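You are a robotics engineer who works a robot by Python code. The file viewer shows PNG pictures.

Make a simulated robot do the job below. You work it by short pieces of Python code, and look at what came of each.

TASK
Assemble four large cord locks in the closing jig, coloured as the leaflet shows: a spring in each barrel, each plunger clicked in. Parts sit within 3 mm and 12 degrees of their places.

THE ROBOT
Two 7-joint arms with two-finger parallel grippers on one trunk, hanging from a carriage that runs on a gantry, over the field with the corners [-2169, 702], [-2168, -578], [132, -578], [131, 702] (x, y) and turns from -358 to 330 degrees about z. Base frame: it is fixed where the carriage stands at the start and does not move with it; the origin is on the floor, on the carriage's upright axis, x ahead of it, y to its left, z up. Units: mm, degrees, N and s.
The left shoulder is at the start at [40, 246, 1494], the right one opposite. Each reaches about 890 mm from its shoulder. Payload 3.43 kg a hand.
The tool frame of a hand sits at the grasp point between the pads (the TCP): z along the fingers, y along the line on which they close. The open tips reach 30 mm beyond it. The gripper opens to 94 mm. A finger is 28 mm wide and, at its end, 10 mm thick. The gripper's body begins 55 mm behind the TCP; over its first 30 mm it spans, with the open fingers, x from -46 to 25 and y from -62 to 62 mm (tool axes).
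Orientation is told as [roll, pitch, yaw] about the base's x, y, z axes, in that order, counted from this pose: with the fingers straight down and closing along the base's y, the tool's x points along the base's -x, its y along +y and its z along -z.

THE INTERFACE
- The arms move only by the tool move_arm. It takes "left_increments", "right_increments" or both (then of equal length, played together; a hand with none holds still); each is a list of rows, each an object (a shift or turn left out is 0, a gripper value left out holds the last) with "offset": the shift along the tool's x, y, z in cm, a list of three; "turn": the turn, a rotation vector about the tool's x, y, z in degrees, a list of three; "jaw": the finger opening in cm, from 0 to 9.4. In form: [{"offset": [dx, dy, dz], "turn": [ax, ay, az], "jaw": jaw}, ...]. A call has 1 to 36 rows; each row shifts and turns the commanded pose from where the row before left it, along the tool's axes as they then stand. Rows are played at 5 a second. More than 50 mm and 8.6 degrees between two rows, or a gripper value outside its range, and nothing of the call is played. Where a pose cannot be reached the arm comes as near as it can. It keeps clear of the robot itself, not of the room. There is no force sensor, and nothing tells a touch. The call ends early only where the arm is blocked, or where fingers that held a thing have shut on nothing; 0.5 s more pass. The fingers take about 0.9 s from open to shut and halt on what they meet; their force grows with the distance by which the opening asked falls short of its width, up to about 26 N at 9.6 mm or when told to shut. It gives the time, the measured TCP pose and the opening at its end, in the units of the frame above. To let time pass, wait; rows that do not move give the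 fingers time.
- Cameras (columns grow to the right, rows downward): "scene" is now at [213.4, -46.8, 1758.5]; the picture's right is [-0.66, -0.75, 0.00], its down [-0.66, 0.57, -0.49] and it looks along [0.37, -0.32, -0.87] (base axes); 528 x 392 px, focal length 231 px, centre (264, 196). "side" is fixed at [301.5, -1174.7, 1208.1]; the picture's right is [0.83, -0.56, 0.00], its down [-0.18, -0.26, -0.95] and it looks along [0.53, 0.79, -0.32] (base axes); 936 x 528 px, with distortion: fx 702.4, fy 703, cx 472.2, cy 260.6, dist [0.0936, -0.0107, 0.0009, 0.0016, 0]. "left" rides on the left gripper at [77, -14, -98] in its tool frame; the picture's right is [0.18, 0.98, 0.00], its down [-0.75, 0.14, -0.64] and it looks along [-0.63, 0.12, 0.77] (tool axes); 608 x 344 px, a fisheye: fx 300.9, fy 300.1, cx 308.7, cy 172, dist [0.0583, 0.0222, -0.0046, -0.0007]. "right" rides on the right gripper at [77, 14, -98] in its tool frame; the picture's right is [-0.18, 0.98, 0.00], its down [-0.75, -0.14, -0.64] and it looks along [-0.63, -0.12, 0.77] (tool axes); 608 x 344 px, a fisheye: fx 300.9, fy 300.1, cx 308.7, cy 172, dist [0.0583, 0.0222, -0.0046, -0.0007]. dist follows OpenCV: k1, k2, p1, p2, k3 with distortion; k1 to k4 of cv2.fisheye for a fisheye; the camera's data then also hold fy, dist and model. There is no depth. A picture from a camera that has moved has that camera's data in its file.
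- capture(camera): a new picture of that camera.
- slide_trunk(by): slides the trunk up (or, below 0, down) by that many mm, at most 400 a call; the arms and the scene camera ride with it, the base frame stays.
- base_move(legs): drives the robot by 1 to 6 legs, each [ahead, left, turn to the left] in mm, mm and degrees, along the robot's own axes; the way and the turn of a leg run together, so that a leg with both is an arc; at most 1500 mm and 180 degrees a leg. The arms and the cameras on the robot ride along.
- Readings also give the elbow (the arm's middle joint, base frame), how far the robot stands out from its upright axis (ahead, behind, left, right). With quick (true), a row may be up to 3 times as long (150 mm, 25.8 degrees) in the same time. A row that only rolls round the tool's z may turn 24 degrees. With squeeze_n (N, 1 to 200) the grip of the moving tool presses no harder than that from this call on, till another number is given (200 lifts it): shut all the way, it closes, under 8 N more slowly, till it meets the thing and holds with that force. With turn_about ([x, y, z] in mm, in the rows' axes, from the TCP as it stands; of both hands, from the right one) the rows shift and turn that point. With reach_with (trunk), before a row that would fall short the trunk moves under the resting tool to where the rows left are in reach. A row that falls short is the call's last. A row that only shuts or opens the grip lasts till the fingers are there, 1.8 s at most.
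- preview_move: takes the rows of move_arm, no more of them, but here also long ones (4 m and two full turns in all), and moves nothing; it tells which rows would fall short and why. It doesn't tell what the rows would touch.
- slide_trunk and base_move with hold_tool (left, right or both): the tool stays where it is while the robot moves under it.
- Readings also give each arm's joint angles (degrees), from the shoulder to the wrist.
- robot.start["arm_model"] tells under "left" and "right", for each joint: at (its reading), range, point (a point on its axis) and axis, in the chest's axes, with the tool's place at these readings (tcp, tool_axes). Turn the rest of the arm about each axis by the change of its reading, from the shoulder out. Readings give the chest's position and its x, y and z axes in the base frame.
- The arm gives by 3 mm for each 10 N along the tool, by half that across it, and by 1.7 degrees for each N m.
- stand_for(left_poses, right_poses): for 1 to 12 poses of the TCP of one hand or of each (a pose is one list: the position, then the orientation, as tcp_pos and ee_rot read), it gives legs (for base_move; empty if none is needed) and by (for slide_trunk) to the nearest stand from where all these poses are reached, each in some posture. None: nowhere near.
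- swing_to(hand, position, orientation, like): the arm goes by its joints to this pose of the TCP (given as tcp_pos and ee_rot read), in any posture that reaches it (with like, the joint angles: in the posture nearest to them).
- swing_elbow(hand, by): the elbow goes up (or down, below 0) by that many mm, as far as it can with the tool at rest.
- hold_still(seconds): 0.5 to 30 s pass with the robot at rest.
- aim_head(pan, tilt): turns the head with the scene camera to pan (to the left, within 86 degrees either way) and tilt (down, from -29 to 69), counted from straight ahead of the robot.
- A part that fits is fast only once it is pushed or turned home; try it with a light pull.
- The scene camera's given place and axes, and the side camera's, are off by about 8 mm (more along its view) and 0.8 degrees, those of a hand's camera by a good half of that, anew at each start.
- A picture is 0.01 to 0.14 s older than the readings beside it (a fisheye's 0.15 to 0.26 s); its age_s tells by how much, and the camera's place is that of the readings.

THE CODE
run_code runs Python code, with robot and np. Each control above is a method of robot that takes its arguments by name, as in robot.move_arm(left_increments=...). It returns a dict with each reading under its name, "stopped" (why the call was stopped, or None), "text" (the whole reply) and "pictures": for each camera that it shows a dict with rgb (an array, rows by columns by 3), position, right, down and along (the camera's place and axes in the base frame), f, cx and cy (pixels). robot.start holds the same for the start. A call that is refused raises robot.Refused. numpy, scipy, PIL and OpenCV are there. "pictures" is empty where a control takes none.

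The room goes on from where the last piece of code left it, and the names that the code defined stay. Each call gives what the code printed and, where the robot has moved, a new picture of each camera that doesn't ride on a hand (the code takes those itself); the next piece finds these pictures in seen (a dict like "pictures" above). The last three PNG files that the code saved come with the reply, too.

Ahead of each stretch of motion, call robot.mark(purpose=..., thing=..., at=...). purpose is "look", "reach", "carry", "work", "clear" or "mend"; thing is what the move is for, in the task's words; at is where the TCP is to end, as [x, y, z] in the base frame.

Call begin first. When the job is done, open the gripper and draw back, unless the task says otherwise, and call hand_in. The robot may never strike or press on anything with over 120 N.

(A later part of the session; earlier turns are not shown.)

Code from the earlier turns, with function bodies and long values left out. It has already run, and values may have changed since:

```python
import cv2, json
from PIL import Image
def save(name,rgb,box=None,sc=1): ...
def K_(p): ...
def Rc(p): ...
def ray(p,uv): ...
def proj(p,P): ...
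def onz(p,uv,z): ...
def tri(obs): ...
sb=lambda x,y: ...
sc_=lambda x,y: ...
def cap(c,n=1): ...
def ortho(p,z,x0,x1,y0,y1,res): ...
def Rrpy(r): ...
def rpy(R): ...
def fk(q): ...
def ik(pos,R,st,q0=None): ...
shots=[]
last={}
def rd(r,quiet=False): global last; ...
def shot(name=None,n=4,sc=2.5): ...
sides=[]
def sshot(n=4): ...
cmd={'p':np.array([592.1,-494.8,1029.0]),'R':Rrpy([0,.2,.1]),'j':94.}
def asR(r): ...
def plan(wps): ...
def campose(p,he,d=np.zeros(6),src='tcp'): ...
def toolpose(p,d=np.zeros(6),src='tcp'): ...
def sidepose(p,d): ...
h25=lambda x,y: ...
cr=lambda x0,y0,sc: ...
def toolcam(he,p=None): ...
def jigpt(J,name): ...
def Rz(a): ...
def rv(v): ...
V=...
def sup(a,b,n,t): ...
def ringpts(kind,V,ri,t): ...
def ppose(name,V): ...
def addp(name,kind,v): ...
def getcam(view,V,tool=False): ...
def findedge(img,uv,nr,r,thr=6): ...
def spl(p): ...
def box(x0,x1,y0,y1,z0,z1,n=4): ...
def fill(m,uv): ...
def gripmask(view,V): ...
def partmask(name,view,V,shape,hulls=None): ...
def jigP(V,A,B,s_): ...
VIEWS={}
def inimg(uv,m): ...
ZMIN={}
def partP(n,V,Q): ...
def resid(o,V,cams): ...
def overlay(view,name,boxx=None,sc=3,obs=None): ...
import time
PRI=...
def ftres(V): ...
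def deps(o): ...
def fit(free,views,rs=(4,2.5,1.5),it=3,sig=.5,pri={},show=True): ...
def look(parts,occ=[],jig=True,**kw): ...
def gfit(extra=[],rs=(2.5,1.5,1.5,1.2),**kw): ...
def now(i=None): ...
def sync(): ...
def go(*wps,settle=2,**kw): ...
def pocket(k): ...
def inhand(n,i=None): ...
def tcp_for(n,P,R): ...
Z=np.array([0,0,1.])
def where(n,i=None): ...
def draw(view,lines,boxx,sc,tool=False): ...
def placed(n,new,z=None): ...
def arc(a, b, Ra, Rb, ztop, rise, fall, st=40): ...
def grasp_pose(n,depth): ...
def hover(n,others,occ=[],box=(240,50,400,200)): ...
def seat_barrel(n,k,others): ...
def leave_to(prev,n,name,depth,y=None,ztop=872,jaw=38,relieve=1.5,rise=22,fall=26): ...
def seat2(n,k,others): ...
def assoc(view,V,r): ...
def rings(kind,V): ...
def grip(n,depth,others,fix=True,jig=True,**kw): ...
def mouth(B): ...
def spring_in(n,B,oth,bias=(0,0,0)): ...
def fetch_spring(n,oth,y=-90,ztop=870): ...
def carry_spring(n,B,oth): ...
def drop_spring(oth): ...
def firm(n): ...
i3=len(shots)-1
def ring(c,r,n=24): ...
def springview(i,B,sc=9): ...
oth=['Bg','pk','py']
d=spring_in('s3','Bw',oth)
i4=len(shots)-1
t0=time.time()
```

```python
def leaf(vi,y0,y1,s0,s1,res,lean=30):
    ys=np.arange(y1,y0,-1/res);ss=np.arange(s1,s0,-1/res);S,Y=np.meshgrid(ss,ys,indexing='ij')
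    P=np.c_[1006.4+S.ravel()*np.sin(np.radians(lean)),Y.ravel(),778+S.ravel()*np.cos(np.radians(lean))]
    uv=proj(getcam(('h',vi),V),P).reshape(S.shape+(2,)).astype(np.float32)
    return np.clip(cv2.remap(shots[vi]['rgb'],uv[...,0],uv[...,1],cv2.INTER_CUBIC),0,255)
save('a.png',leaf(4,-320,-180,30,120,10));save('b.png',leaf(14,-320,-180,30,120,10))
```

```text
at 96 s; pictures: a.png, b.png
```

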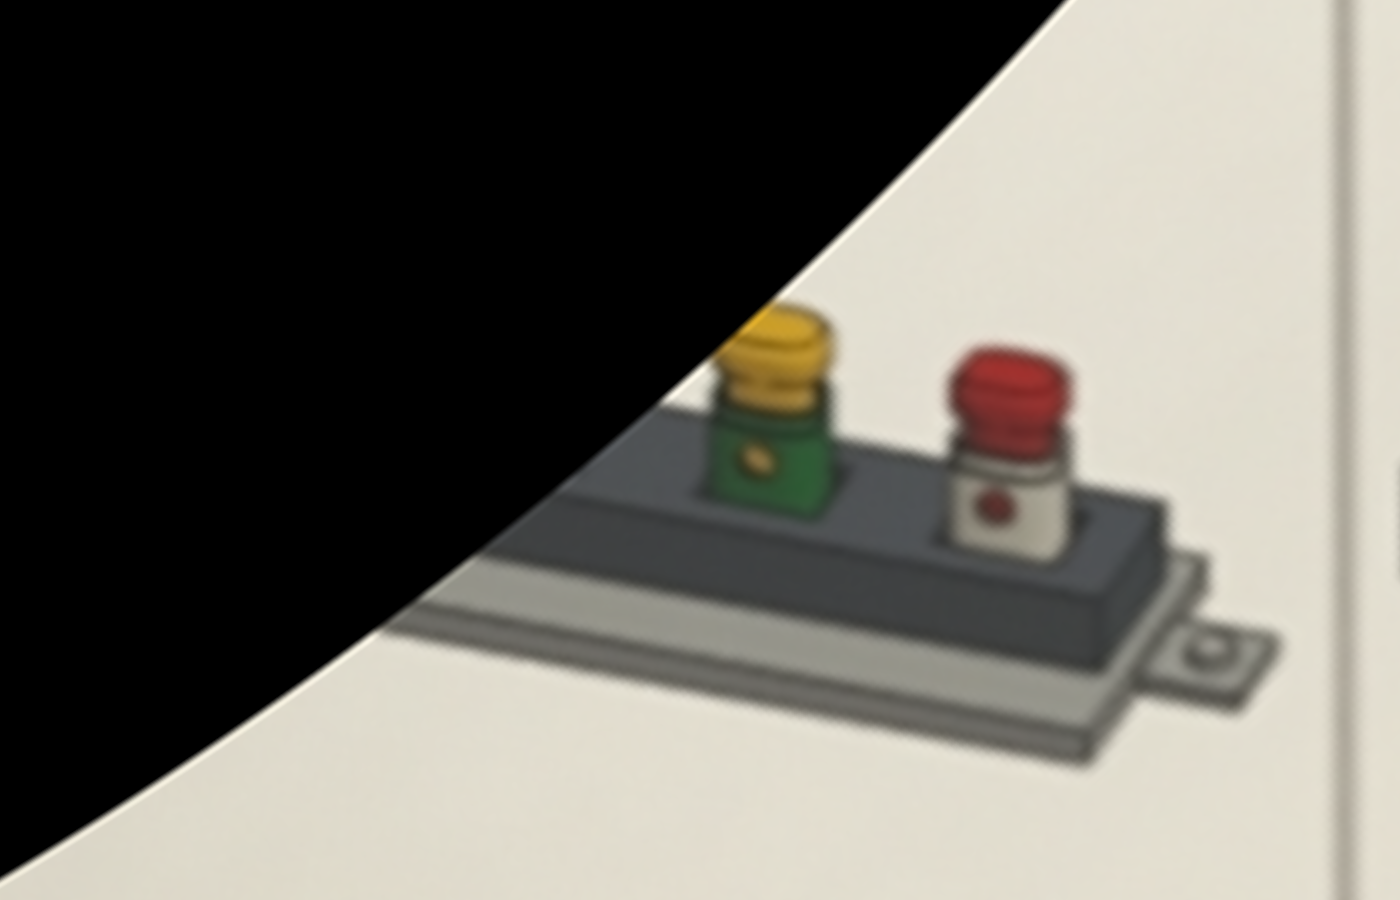

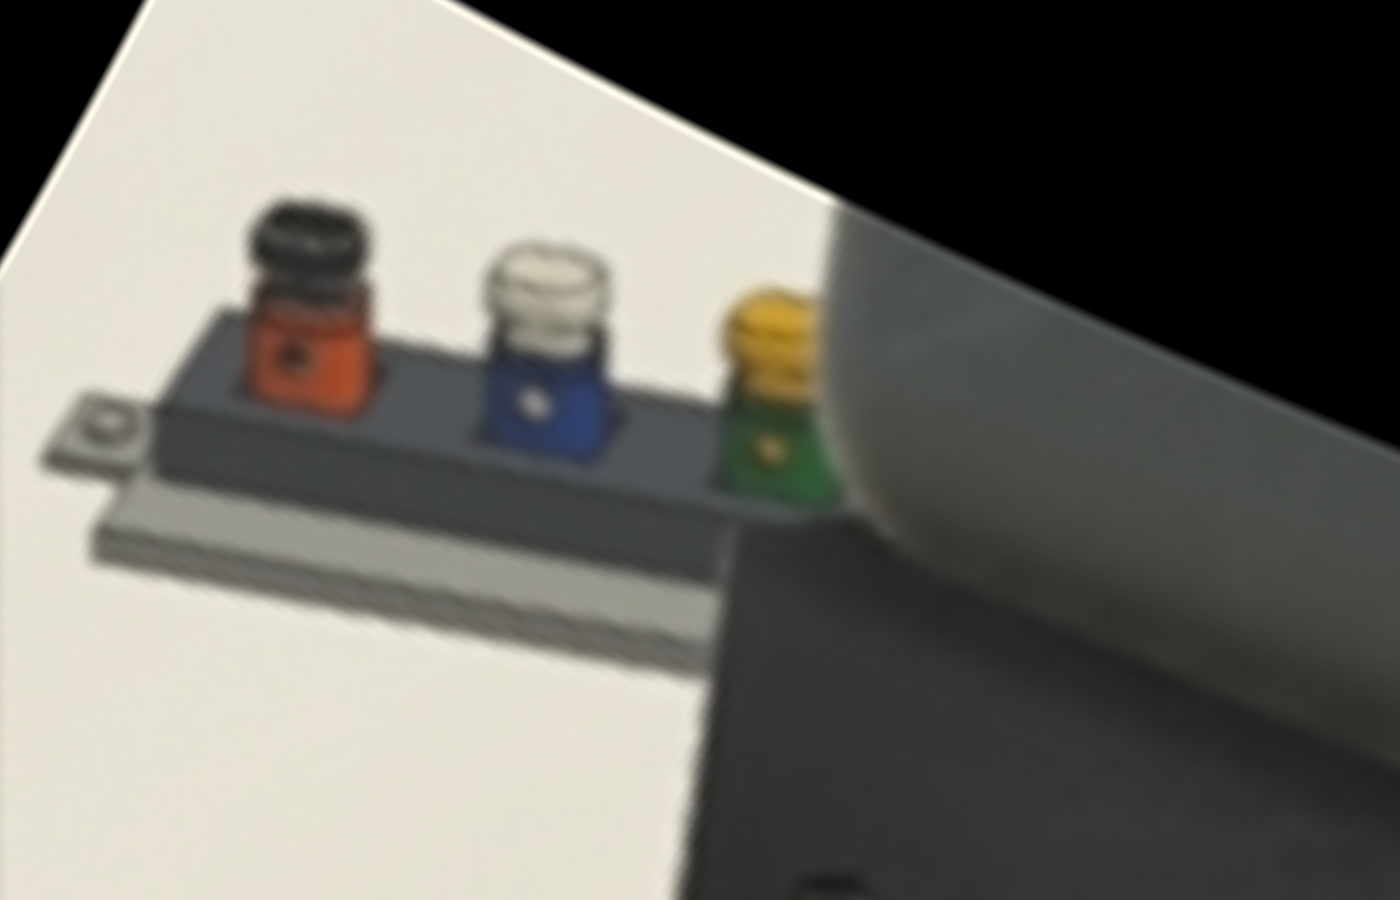

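```python
def fetch_pl(n,name,oth,ztop=868,rise=7,y=None):
    g=grasp_pose(n,7.5);y=V[n][2] if y is None else y
    robot.mark(purpose='reach',thing=name,at=g.tolist())
    go(*arc(cmd['p'],g,cmd['R'],y,ztop,rise,20))
    i=look([n]+oth);print(now()[0]-cmd['p'],rpy(now()[1]))
    obs=fit(['D%d'%i,n],[('h',i)],rs=(5,3,1.5),pri={n:(V[n].copy(),np.array([.3,.3,1]))})
    v=inhand(n);print(v);overlay(('h',i),'c.png',(0,0,608,260),2,obs)
    assert abs(v[:2]).max()<3.5
    grip(n,7.5,oth,fix=abs(v[1])>1 or abs(v[0])>2 or v[2]>56.6,squeeze_n=200)
    assert 16<last['left_gripper_width']<19
sync();yj=-90+V['jig'][3]
fetch_pl('pk','black plunger',['py','Bb','Bg','Bw'])
```

```text
t 97.6 stopped None tcp [720.6, -568.9, 832.9] [0.0, 0.3, -77.7] w 29.8 q [7.2, -3.0, 40.6, 97.6, -32.8, -103.4, -31.8] chest [127.9, -510.5, 1314.1]
  err [-0.62 -0.93  0.83] [ 0.29  0.06 -0.42] rows 8
shot 44 [ 720.6 -568.9  832.9] [0.0, 0.3, -77.7] 29.8
[0.23 0.27 1.23] [  0.09   0.39 -77.65]
median px 0.223 n 366
  D44 [-1.51 -0.44 -0.78  0.05 -0.   -0.06] +- [0.08 0.06 0.1  0.05 0.06 0.05]
  pk [ 719.02 -567.89  -78.64] +- [0.07 0.1  0.57]
[-0.43  1.   55.76 -0.11 -0.45 -0.93]
t 98.9 stopped None tcp [720.6, -566.8, 833.8] [0.2, -0.1, -78.2] w 16.5 q [7.2, -3.2, 41.0, 97.8, -33.1, -103.0, -32.4] chest [128.0, -510.5, 1314.1]
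  err [-0.42  1.09  1.73] [-0.06 -0.22  0.44] rows 4
shot 45 [ 720.6 -566.8  833.8] [0.2, -0.1, -78.2] 16.5
before closing [-0.35 -0.69 55.93 -0.3   0.1  -0.43]
median px 0.24 n 349
  @pk [ 0.07  0.11 55.83 -0.06  0.8  -0.15] +- [0.19 0.13 0.27 0.46 0.45 0.95]
at 99 s; pictures: scene, side, c.png, a.png
```

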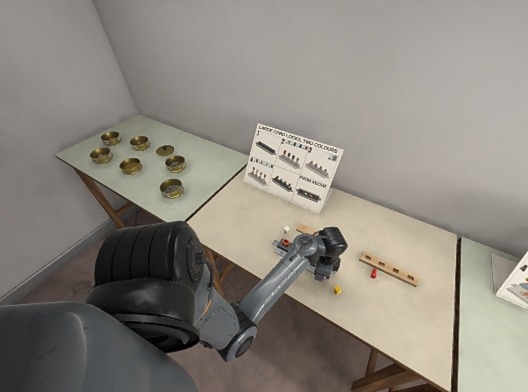

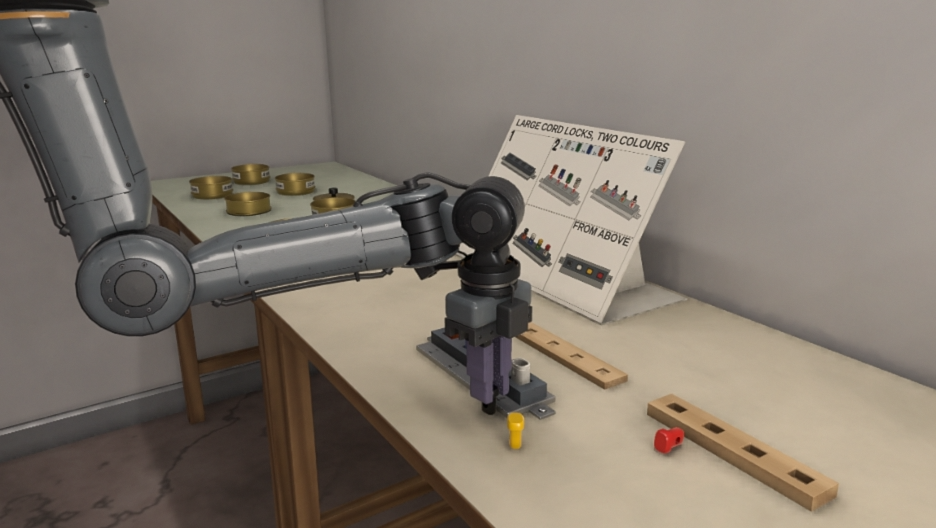

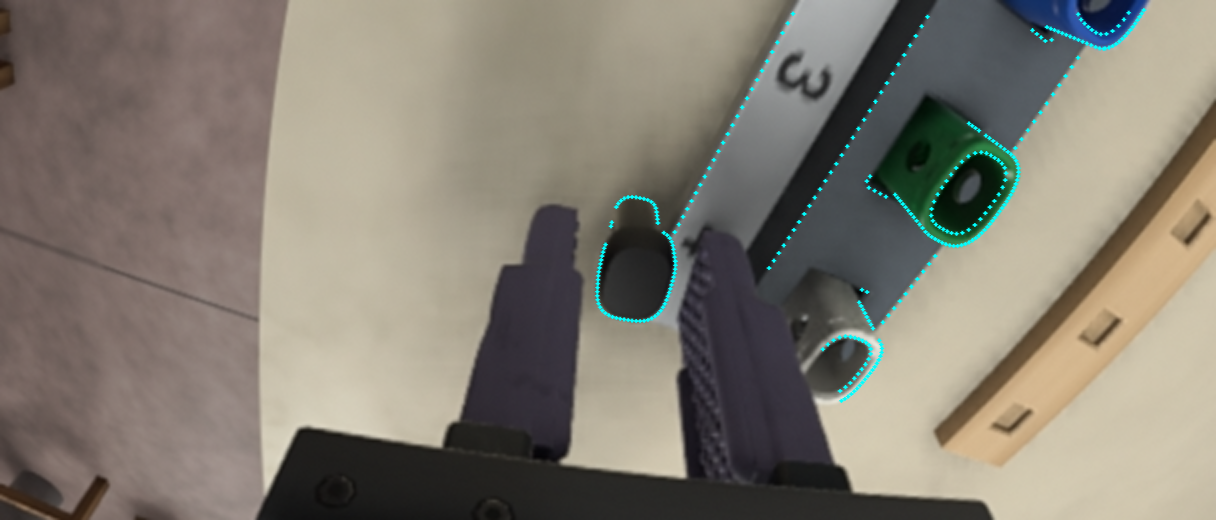

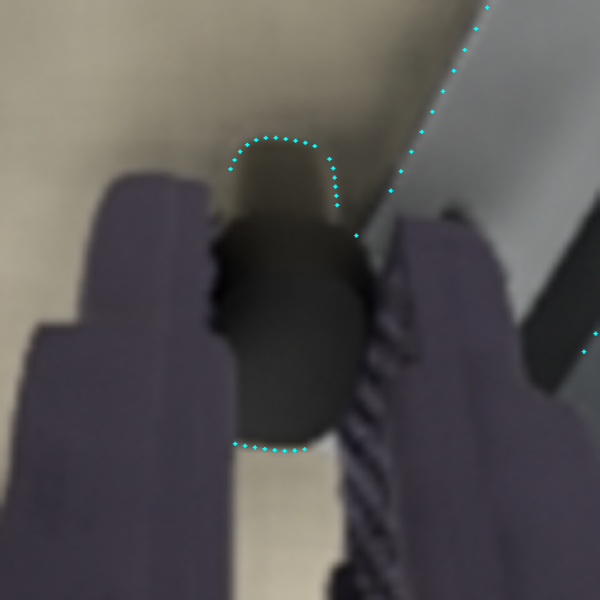

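```python
def sidecrop(B,name='c.png',k=-1,sc=8):
    u=proj(getcam(('s',0),V),mouth(B)).astype(int);save(name,sides[k]['rgb'],(u[0]-35,u[1]-45,u[0]+35,u[1]+30),sc)
def carry_pl(n,name,B,oth,rise=42):
    sync();y=V[B][5];h=tcp_for(n,mouth(B)+3.2*Z,y)
    robot.mark(purpose='carry',thing=name,at=(h-19*Z).tolist())
    go(*arc(cmd['p'],h,cmd['R'],y,h[2]+10,rise,7))
    hover(n,oth+[B]);print(mouth(B));sidecrop(B)
oth=['Bb','pw','py']
carry_pl('pk','black plunger','Bo',oth)
```

```text
t 101.4 stopped None tcp [773.0, -404.9, 883.2] [-0.1, -0.2, -90.1] w 16.5 q [15.0, 1.3, 68.2, 100.4, -38.1, -111.8, -67.7] chest [127.9, -510.5, 1313.5]
  err [ 0.43  1.03 -0.72] [-0.2  0.1 -0.2] rows 12
shot 46 [ 773.  -404.9  883.2] [-0.1, -0.2, -90.1] 16.5
off [ 1.93 -0.03 -2.39] [ -0.    -0.17 -90.29]
median px 0.186 n 234
  D46 [-0.12  0.59  0.82 -0.   -0.    0.1 ] +- [0.11 0.12 0.19 0.07 0.06 0.04]
  @pk [-0.13 -0.24 55.89 -0.12  0.36  0.48] +- [0.18 0.12 0.27 0.44 0.44 0.96]
(array([ 772.15, -405.66,  826.47]), array([ 0.12, -0.19]), np.float64(-89.70390065028212))
[ 770.68 -405.86  824.89]
at 101 s; pictures: scene, side, b.png, c.png
```

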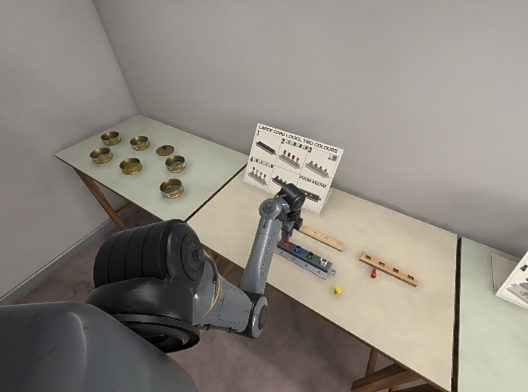

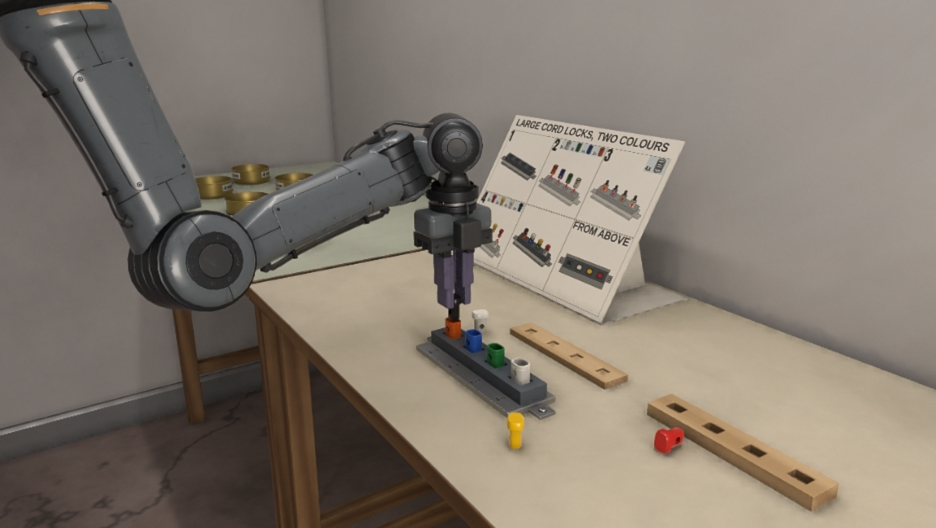

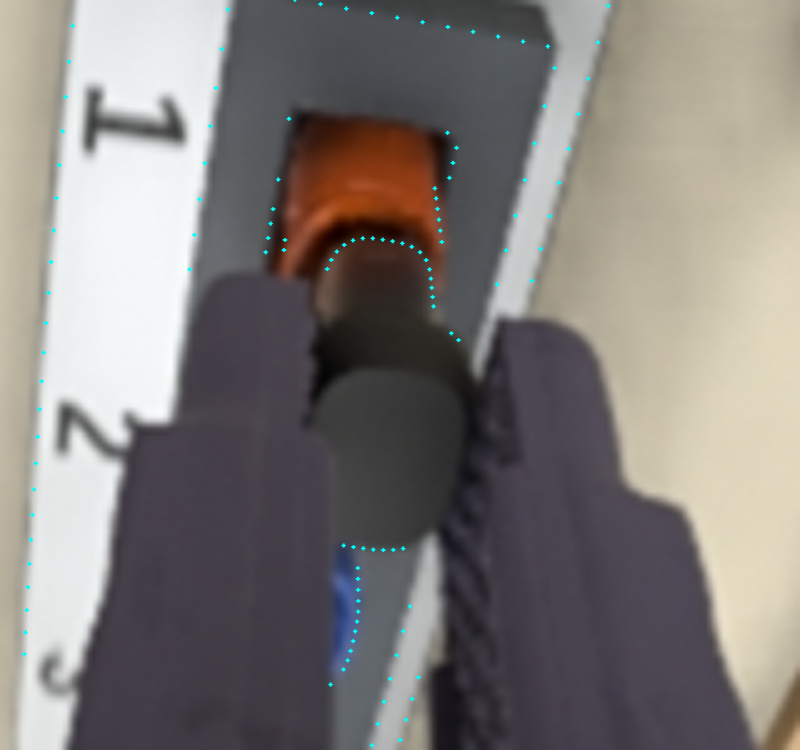

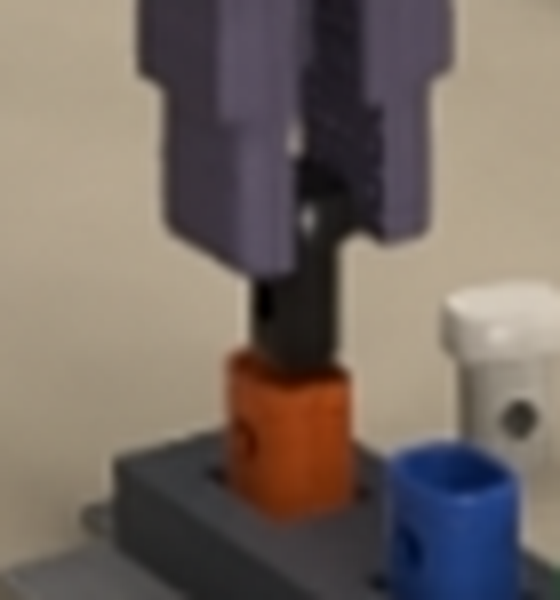

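```python
def track(n,B,oth,img=True):
    i=look(oth,occ=['@'+n,B]);obs=fit(['D%d'%i],[('h',i)],rs=(4,2,1.5),show=False)
    e=where(n)[0]-mouth(B);print('  stem end - mouth',e,'tilt',where(n)[1],'give',now()[0]-cmd['p'])
    if img: save('b.png',shots[i]['rgb'],(240,50,400,200),5);sidecrop(B)
    return e
def centre(n,B,oth,tol=.55):
    for k in range(3):
        e=where(n)[0]-mouth(B)
        if abs(e[:2]).max()<tol: break
        sync();d=-e*.75;d[2]=min(0,1.5-e[2]);d[:2]*=abs(e[:2])>.3
        go((cmd['p']+d,cmd['R']));e=track(n,B,oth)
    return e
e=centre('pk','Bo',oth)
assert abs(e[:2]).max()<.8
sync();go((cmd['p']-(e[2]+6)*Z,cmd['R'],None,2.6));e=track('pk','Bo',oth)
```

```text
t 102.1 stopped None tcp [773.5, -405.7, 881.1] [-0.1, -0.2, -90.1] w 16.5 q [14.9, 1.2, 68.2, 100.6, -38.1, -111.8, -67.6] chest [127.9, -510.5, 1313.5]
  err [ 0.21 -0.33 -1.18] [-0.03  0.1   0.09] rows 3
shot 47 [ 773.5 -405.7  881.1] [-0.1, -0.2, -90.1] 16.5
  stem end - mouth [ 0.82 -0.63  1.01] tilt [ 0.17 -0.21] give [ 0.5  -0.84 -0.49]
t 102.8 stopped None tcp [772.3, -405.6, 881.9] [-0.1, -0.2, -90.1] w 16.5 q [14.9, 1.1, 68.4, 100.7, -38.1, -111.8, -67.8] chest [127.9, -510.5, 1313.5]
  err [-0.88  0.14  0.12] [-0.05  0.05  0.06] rows 3
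shot 48 [ 772.3 -405.6  881.9] [-0.1, -0.2, -90.1] 16.5
  stem end - mouth [0.11 0.33 1.29] tilt [ 0.24 -0.29] give [-0.02  0.41  0.28]
t 103.9 stopped None tcp [772.2, -405.9, 875.0] [-0.1, -0.2, -90.1] w 16.5 q [14.2, 1.2, 68.1, 99.9, -38.1, -110.7, -67.3] chest [127.9, -510.5, 1313.5]
  err [-0.96 -0.57  0.22] [-0.13 -0.02  0.02] rows 5
shot 49 [ 772.2 -405.9  875. ] [-0.1, -0.2, -90.1] 16.5
  stem end - mouth [-0.03  0.21 -5.66] tilt [ 0.13 -0.22] give [-0.26 -0.05  0.34]
at 104 s; pictures: scene, side, b.png, c.png
```

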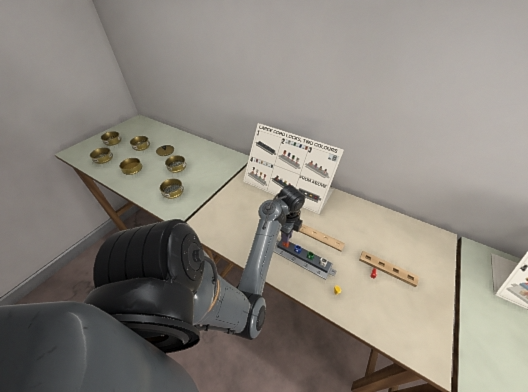

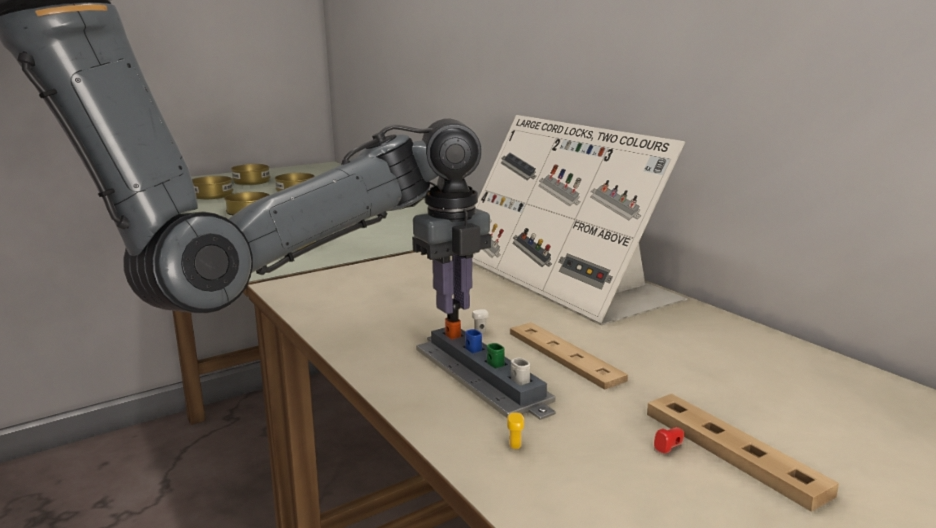

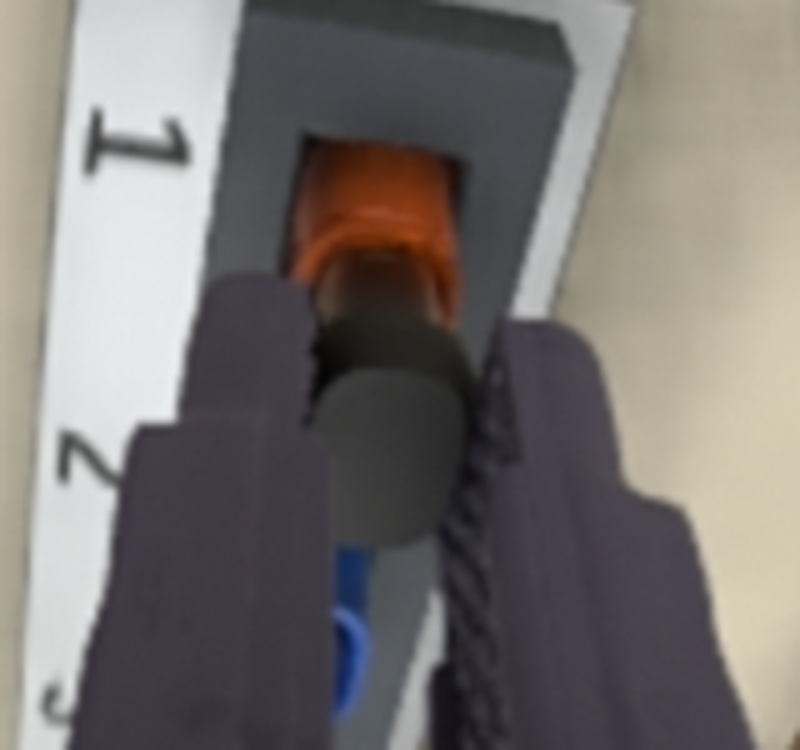

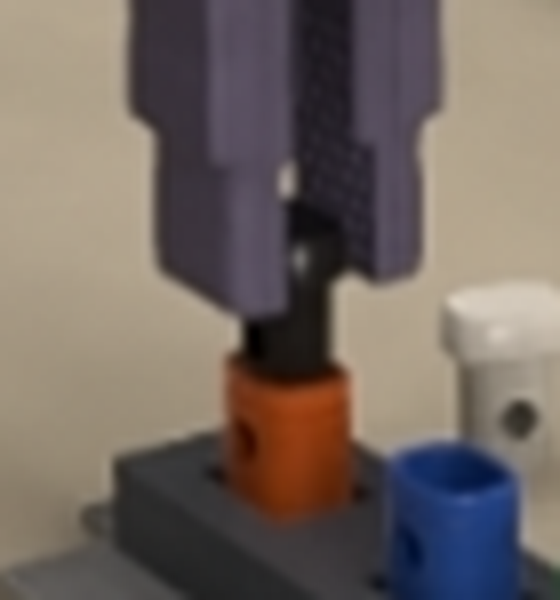

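```python
robot.mark(purpose='work',thing='black plunger',at=(cmd['p']-11*Z).tolist())
go((cmd['p']-13*Z,cmd['R'],None,2.6));e=track('pk','Bo',oth)
```

```text
t 105.4 stopped None tcp [772.6, -405.3, 863.0] [-0.1, -0.2, -90.1] w 16.5 q [13.1, 1.4, 67.5, 98.4, -38.2, -108.7, -66.4] chest [127.9, -510.5, 1313.5]
  err [-0.56  0.03  1.22] [-0.13 -0.02  0.02] rows 7
shot 50 [ 772.6 -405.3  863. ] [-0.1, -0.2, -90.1] 16.5
  stem end - mouth [  0.33  -0.14 -17.46] tilt [ 0.17 -0.22] give [ 0.14 -0.4   1.54]
at 105 s; pictures: scene, side, b.png, c.png
```

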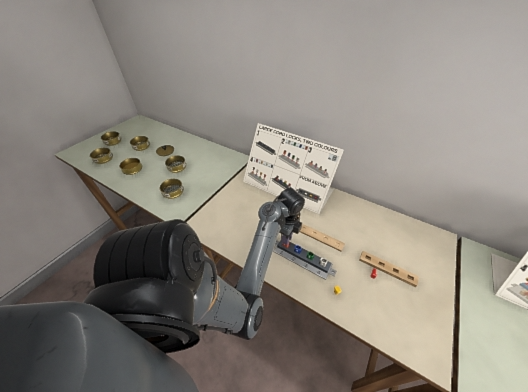

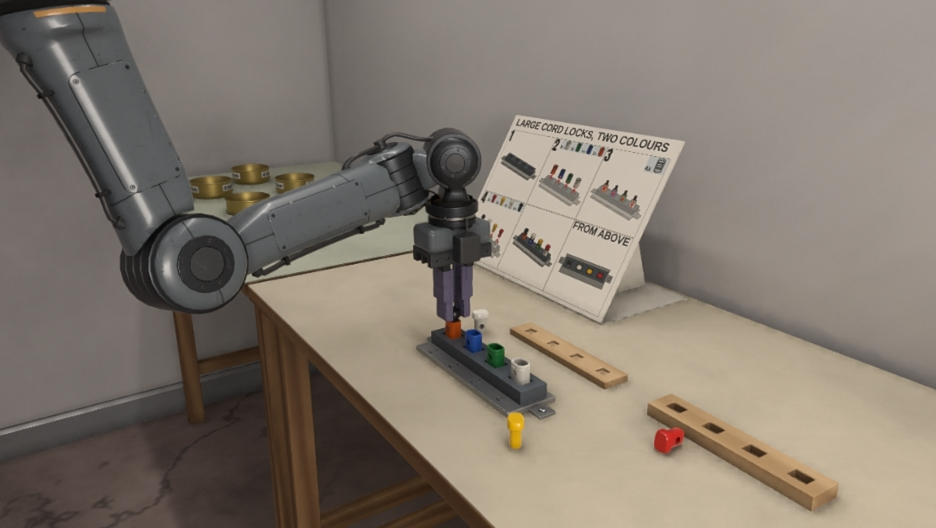

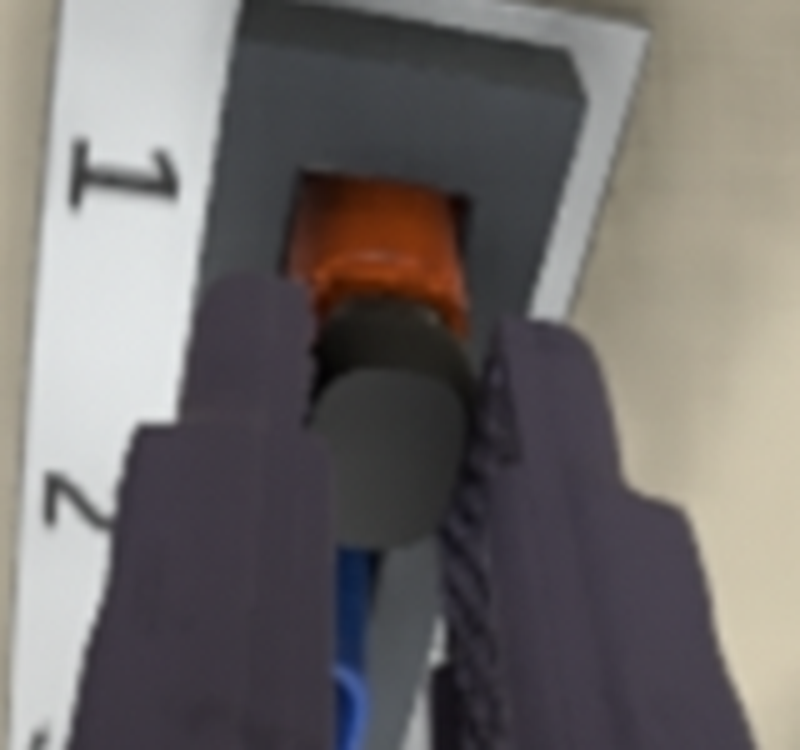

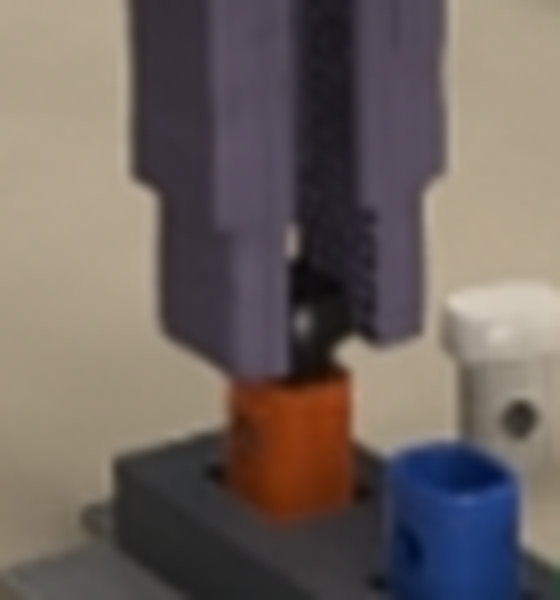

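```python
go((cmd['p']-6*Z,cmd['R'],None,1.5));e=track('pk','Bo',oth)
```

```text
t 106.7 stopped None tcp [773.8, -406.3, 863.1] [-0.3, -0.2, -90.0] w 16.5 q [13.1, 1.5, 67.3, 98.2, -38.1, -108.7, -66.2] chest [128.3, -510.3, 1313.6]
  err [ 0.64 -0.97  7.32] [-0.13  0.18  0.12] rows 6
shot 51 [ 773.8 -406.3  863.1] [-0.3, -0.2, -90.0] 16.5
  stem end - mouth [  0.73  -0.06 -17.89] tilt [ 0.4  -0.31] give [ 0.77 -0.41  7.11]
at 107 s; pictures: scene, side, b.png, c.png
```

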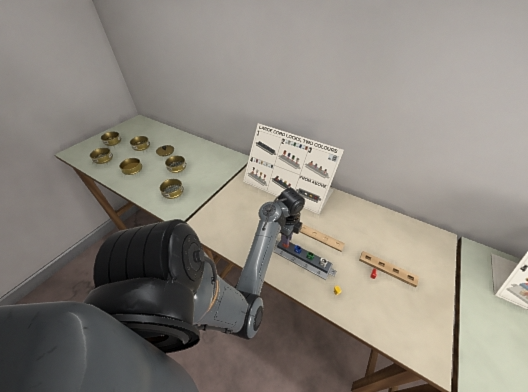

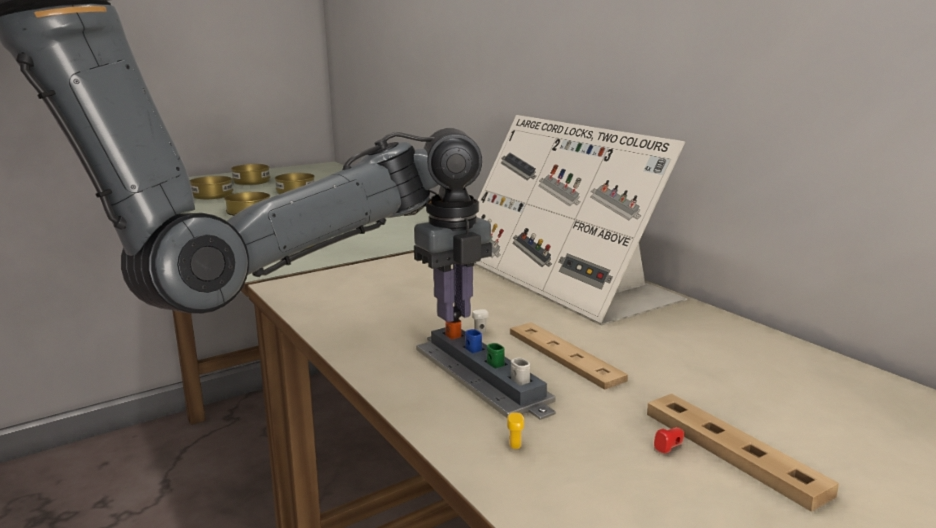

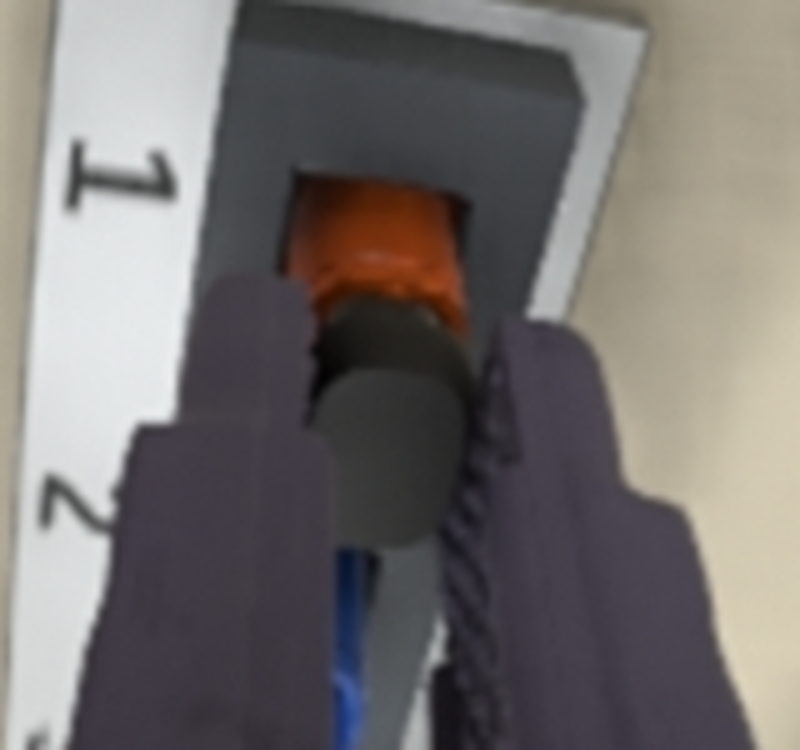

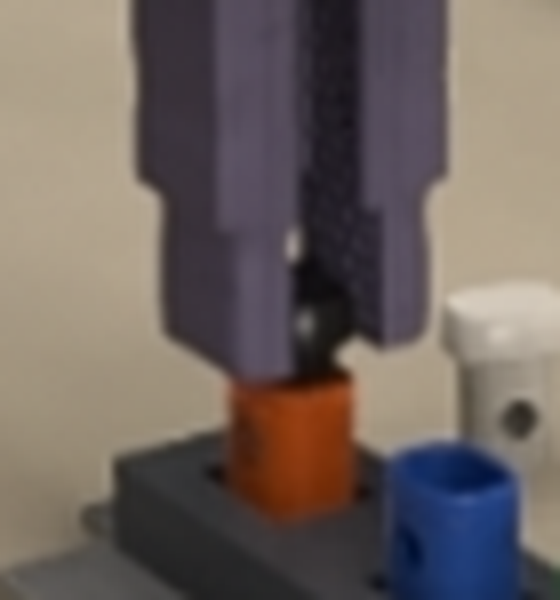

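```python
def compare(B,a,b):
    save('b.png',np.hstack([shots[k]['rgb'][65:175,275:355] for k in(a,b)]),None,7)
    u=proj(getcam(('s',0),V),mouth(B)).astype(int)
    save('c.png',np.hstack([sides[shots[k]['side']]['rgb'][u[1]-25:u[1]+28,u[0]-22:u[0]+22] for k in(a,b)]),None,13)
ip=len(shots)-1
robot.mark(purpose='work',thing='black plunger',at=(cmd['p']+10*Z).tolist())
go((cmd['p']+7*Z,cmd['R'],None,3.6),(cmd['p']+10*Z,cmd['R'],None,1.6));e=track('pk','Bo',oth,img=False);compare('Bo',ip,len(shots)-1)
```

```text
t 108.0 stopped None tcp [773.0, -405.3, 865.4] [-0.1, -0.2, -90.1] w 16.5 q [13.4, 1.2, 67.7, 98.9, -38.1, -109.1, -66.8] chest [127.9, -510.5, 1313.4]
  err [-0.16  0.03 -0.38] [-0.13 -0.02  0.02] rows 6
shot 52 [ 773.  -405.3  865.4] [-0.1, -0.2, -90.1] 16.5
  stem end - mouth [  0.     0.2  -15.26] tilt [ 0.09 -0.11] give [-0.26  0.04 -0.26]
at 108 s; pictures: scene, side, b.png, c.png
```

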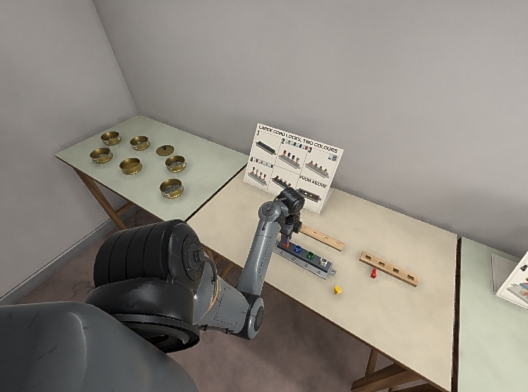

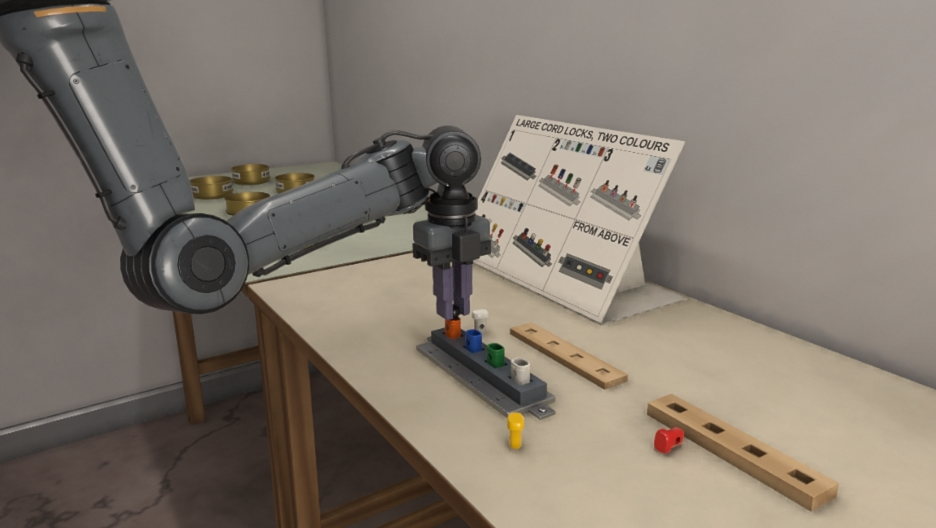

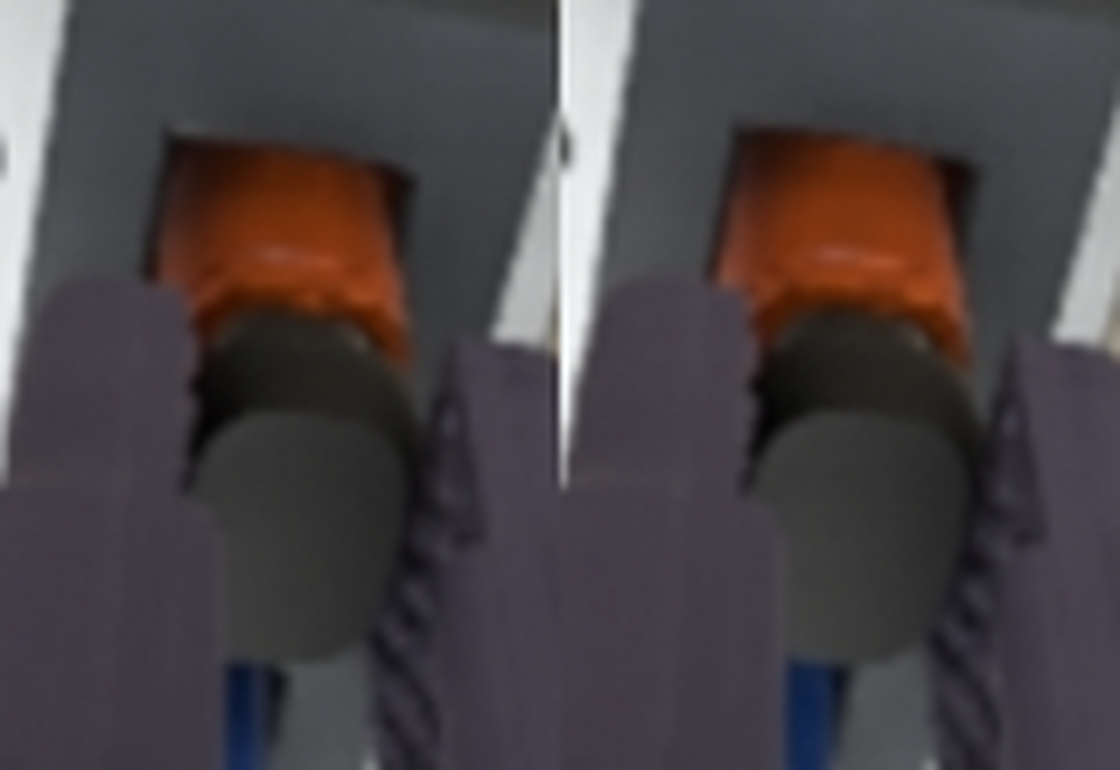

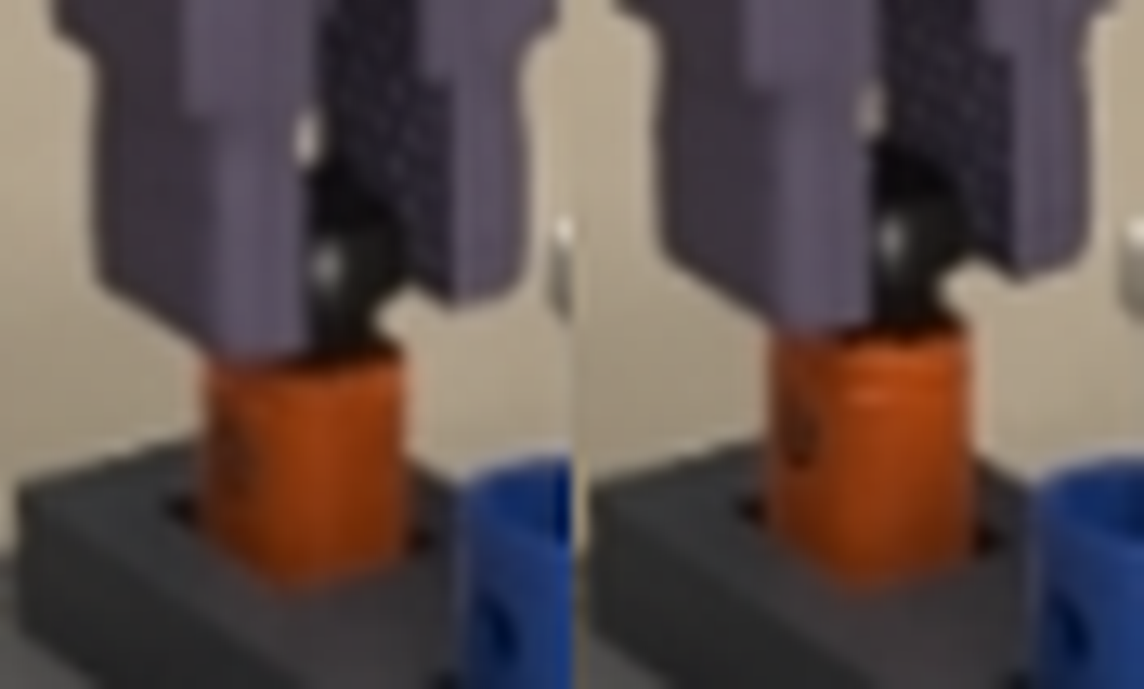

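```python
def setback(n,B,name,new,d=3.2,jaw=31):
    a=cmd['p']-d*Z
    robot.mark(purpose='work',thing=name,at=a.tolist())
    go((a,cmd['R'],None,1.7),settle=0)
    robot.mark(purpose='clear',thing=name,at=(a+16*Z).tolist())
    go((a,cmd['R'],jaw))
    # the barrel may have shifted: new instances from here on
    addp(B+'2','bar',V[B]);PRI[B+'2']=(V[B].copy(),np.array([.7,.7,.5,.3,.3,2]));ZMIN[B+'2']=ZMIN[B]
    addp(new,'plu',V[B]+[0,0,18.3,0,0,0]);PRI[new]=(V[new].copy(),np.array([.5,.5,2,.3,.3,2]));ZMIN[new]=829
    i=look([new],occ=[B+'2']);obs=fit(['D%d'%i,new],[('h',i)],rs=(4,2,1.5));overlay(('h',i),'b.png',(240,50,400,200),4,obs);sync()
setback('pk','Bo','black plunger','Pk')
fetch_pl('pw','white plunger',['Pk','Bb','Bg'],ztop=882,rise=14)
```

```text
t 108.7 stopped None tcp [772.5, -405.5, 863.3] [-0.1, -0.2, -90.1] w 16.5 q [13.1, 1.4, 67.5, 98.5, -38.1, -108.7, -66.5] chest [127.9, -510.5, 1313.5]
  err [-0.66 -0.17  0.72] [-0.13 -0.02  0.02] rows 2
t 109.9 stopped None tcp [772.6, -405.5, 863.4] [-0.1, -0.2, -90.1] w 30.9 q [13.0, 1.4, 67.5, 98.3, -38.1, -108.6, -66.5] chest [127.9, -510.5, 1313.5]
  err [-0.56 -0.17  0.82] [-0.13 -0.02  0.02] rows 3
shot 53 [ 772.6 -405.5  863.4] [-0.1, -0.2, -90.1] 30.9
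median px 0.142 n 210
  D53 [ 0.41 -0.14 -0.14 -0.03 -0.01 -0.03] +- [0.09 0.12 0.21 0.06 0.07 0.05]
  Pk [ 770.21 -406.44  806.68    0.02    0.09  -91.43] +- [0.16 0.34 0.47 0.28 0.29 0.78]
t 114.2 stopped None tcp [838.2, -372.6, 830.8] [-0.3, 0.3, -12.8] w 30.9 q [8.9, 17.9, 44.7, 78.0, 41.0, -99.7, -46.6] chest [127.9, -510.4, 1313.5]
  err [-2.17  0.44 -1.27] [-0.23  0.36 -0.05] rows 15
shot 54 [ 838.2 -372.6  830.8] [-0.3, 0.3, -12.8] 30.9
[-0.92 -1.11 -1.  ] [ -0.13   0.37 -12.87]
median px 0.271 n 469
  D54 [-0.34 -0.19 -0.8   0.14  0.14 -0.  ] +- [0.05 0.07 0.13 0.05 0.04 0.02]
  pw [ 838.47 -373.75  -13.49] +- [0.11 0.09 0.59]
[-1.7   0.91 53.49  0.03 -0.54 -0.62]
t 115.6 stopped None tcp [838.2, -372.6, 830.7] [-0.3, 0.3, -12.8] w 17.1 q [8.9, 17.9, 44.7, 78.0, 41.0, -99.7, -46.6] chest [127.9, -510.5, 1313.5]
  err [-0.91  1.74  0.43] [-0.31 -0.17  0.08] rows 3
shot 55 [ 838.2 -372.6  830.7] [-0.3, 0.3, -12.8] 17.1
before closing [-1.61  0.73 53.85  0.03 -0.51 -0.55]
median px 0.267 n 416
  @pw [-1.56  0.1  53.79  0.04 -0.29 -0.23] +- [0.22 0.12 0.27 0.45 0.49 0.95]
at 116 s; pictures: scene, side, b.png, c.png, a.png
```

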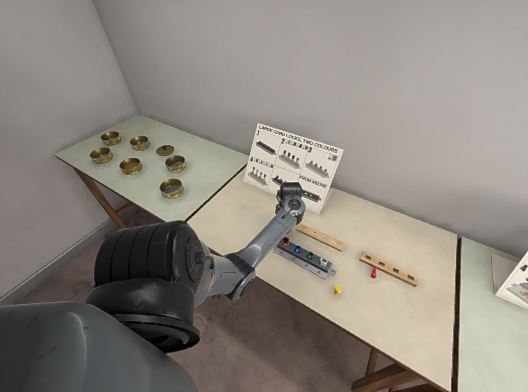

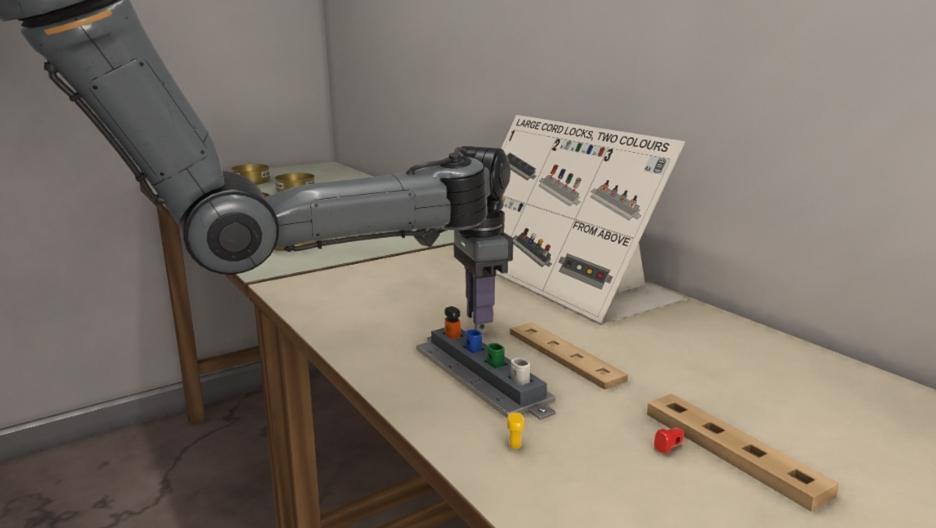

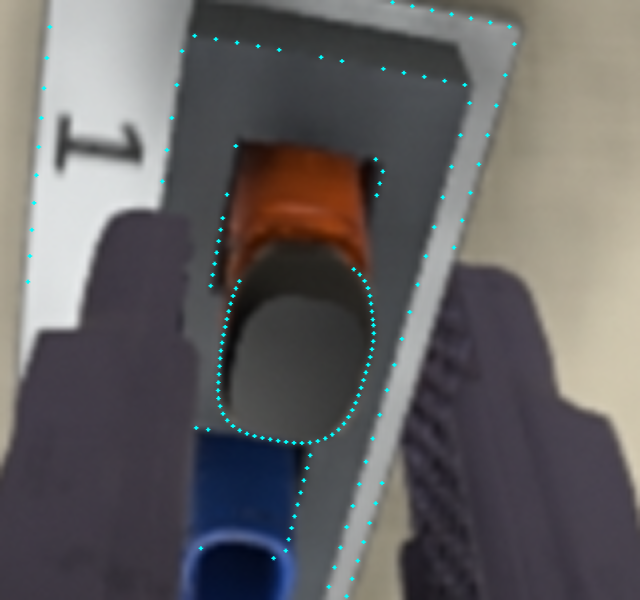

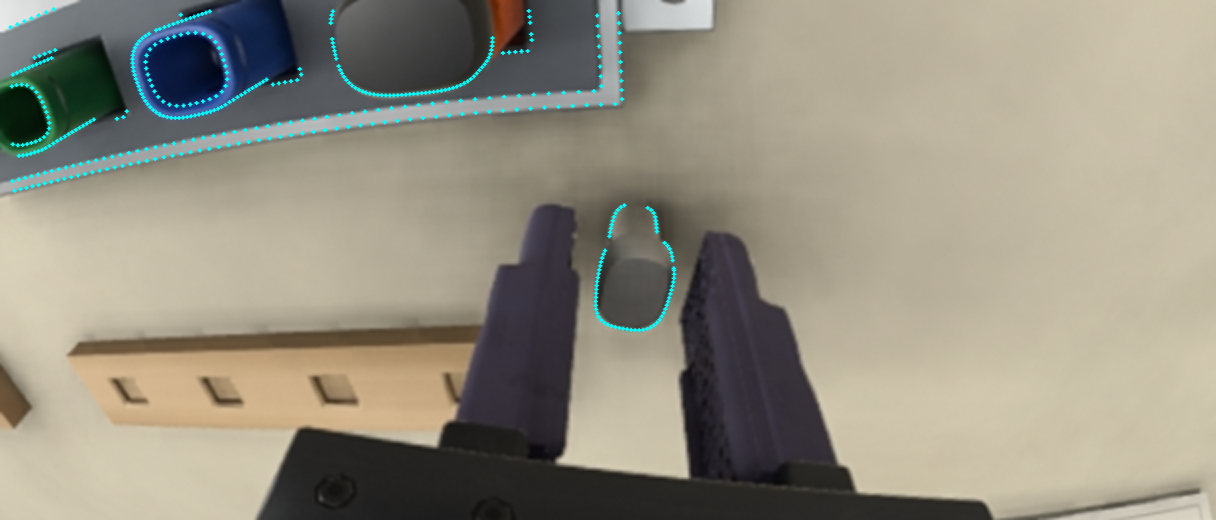

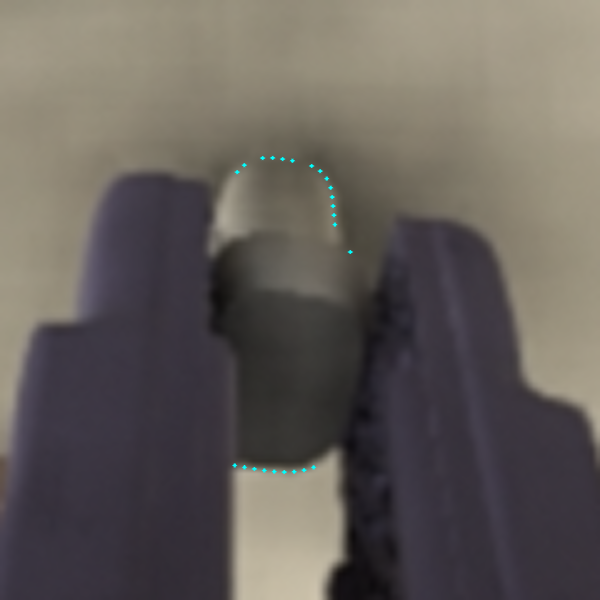

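```python
def carry_pl(n,name,B,oth,rise=42):
    sync();y=V[B][5];h=tcp_for(n,mouth(B)+4*Z,y)
    robot.mark(purpose='carry',thing=name,at=(h-22*Z).tolist())
    go(*arc(cmd['p'],h,cmd['R'],y,h[2]+9,rise,6))
    hover(n,oth+[B]);print(where(n)[0]-mouth(B));sidecrop(B)
fit(['Bb','Bg','Pk'],[('h',k) for k in(33,36,37,38,43,44,53,54,55)],rs=(2,1.3))
oth=['Pk','Bg','py']
carry_pl('pw','white plunger','Bb',oth)
```

```text
median px 0.197 n 3299
  Bb [ 770.58 -457.93  789.12    0.14    0.02  -88.54] +- [0.07 0.08 0.05 0.12 0.13 0.29]
  Bg [ 770.05 -509.54  788.98   -0.02    0.09  -90.23] +- [0.08 0.08 0.06 0.13 0.13 0.43]
  Pk [ 770.19 -406.44  806.35    0.05   -0.03  -90.95] +- [0.14 0.15 0.18 0.27 0.28 0.36]
t 116.6 stopped None tcp [839.7, -372.7, 870.0] [-0.2, 0.3, -12.8] w 17.1 q [6.4, 20.7, 42.1, 83.3, 41.3, -106.6, -44.0] chest [127.9, -510.5, 1313.4]
  err [ 67.35  83.69 -13.04] [ 0.11  0.37 75.74] rows 16
shot 56 [ 839.7 -372.7  870. ] [-0.2, 0.3, -12.8] 17.1
off [ 68.35  82.46 -13.81] [ -0.1    0.41 -12.76]
median px 0.464 n 350
  D56 [-1.53  0.64 -1.19  0.    0.12  0.  ] +- [0.07 0.1  0.2  0.05 0.05 0.03]
  @pw [-1.86 -0.18 53.84 -0.15 -0.93  0.32] +- [0.24 0.14 0.27 0.41 0.51 0.95]
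(array([ 838.43, -373.89,  814.18]), array([-0.33,  0.36]), np.float64(-12.440852154805564))
[ 67.95  84.06 -11.07]
at 117 s; pictures: scene, side, b.png, c.png
```

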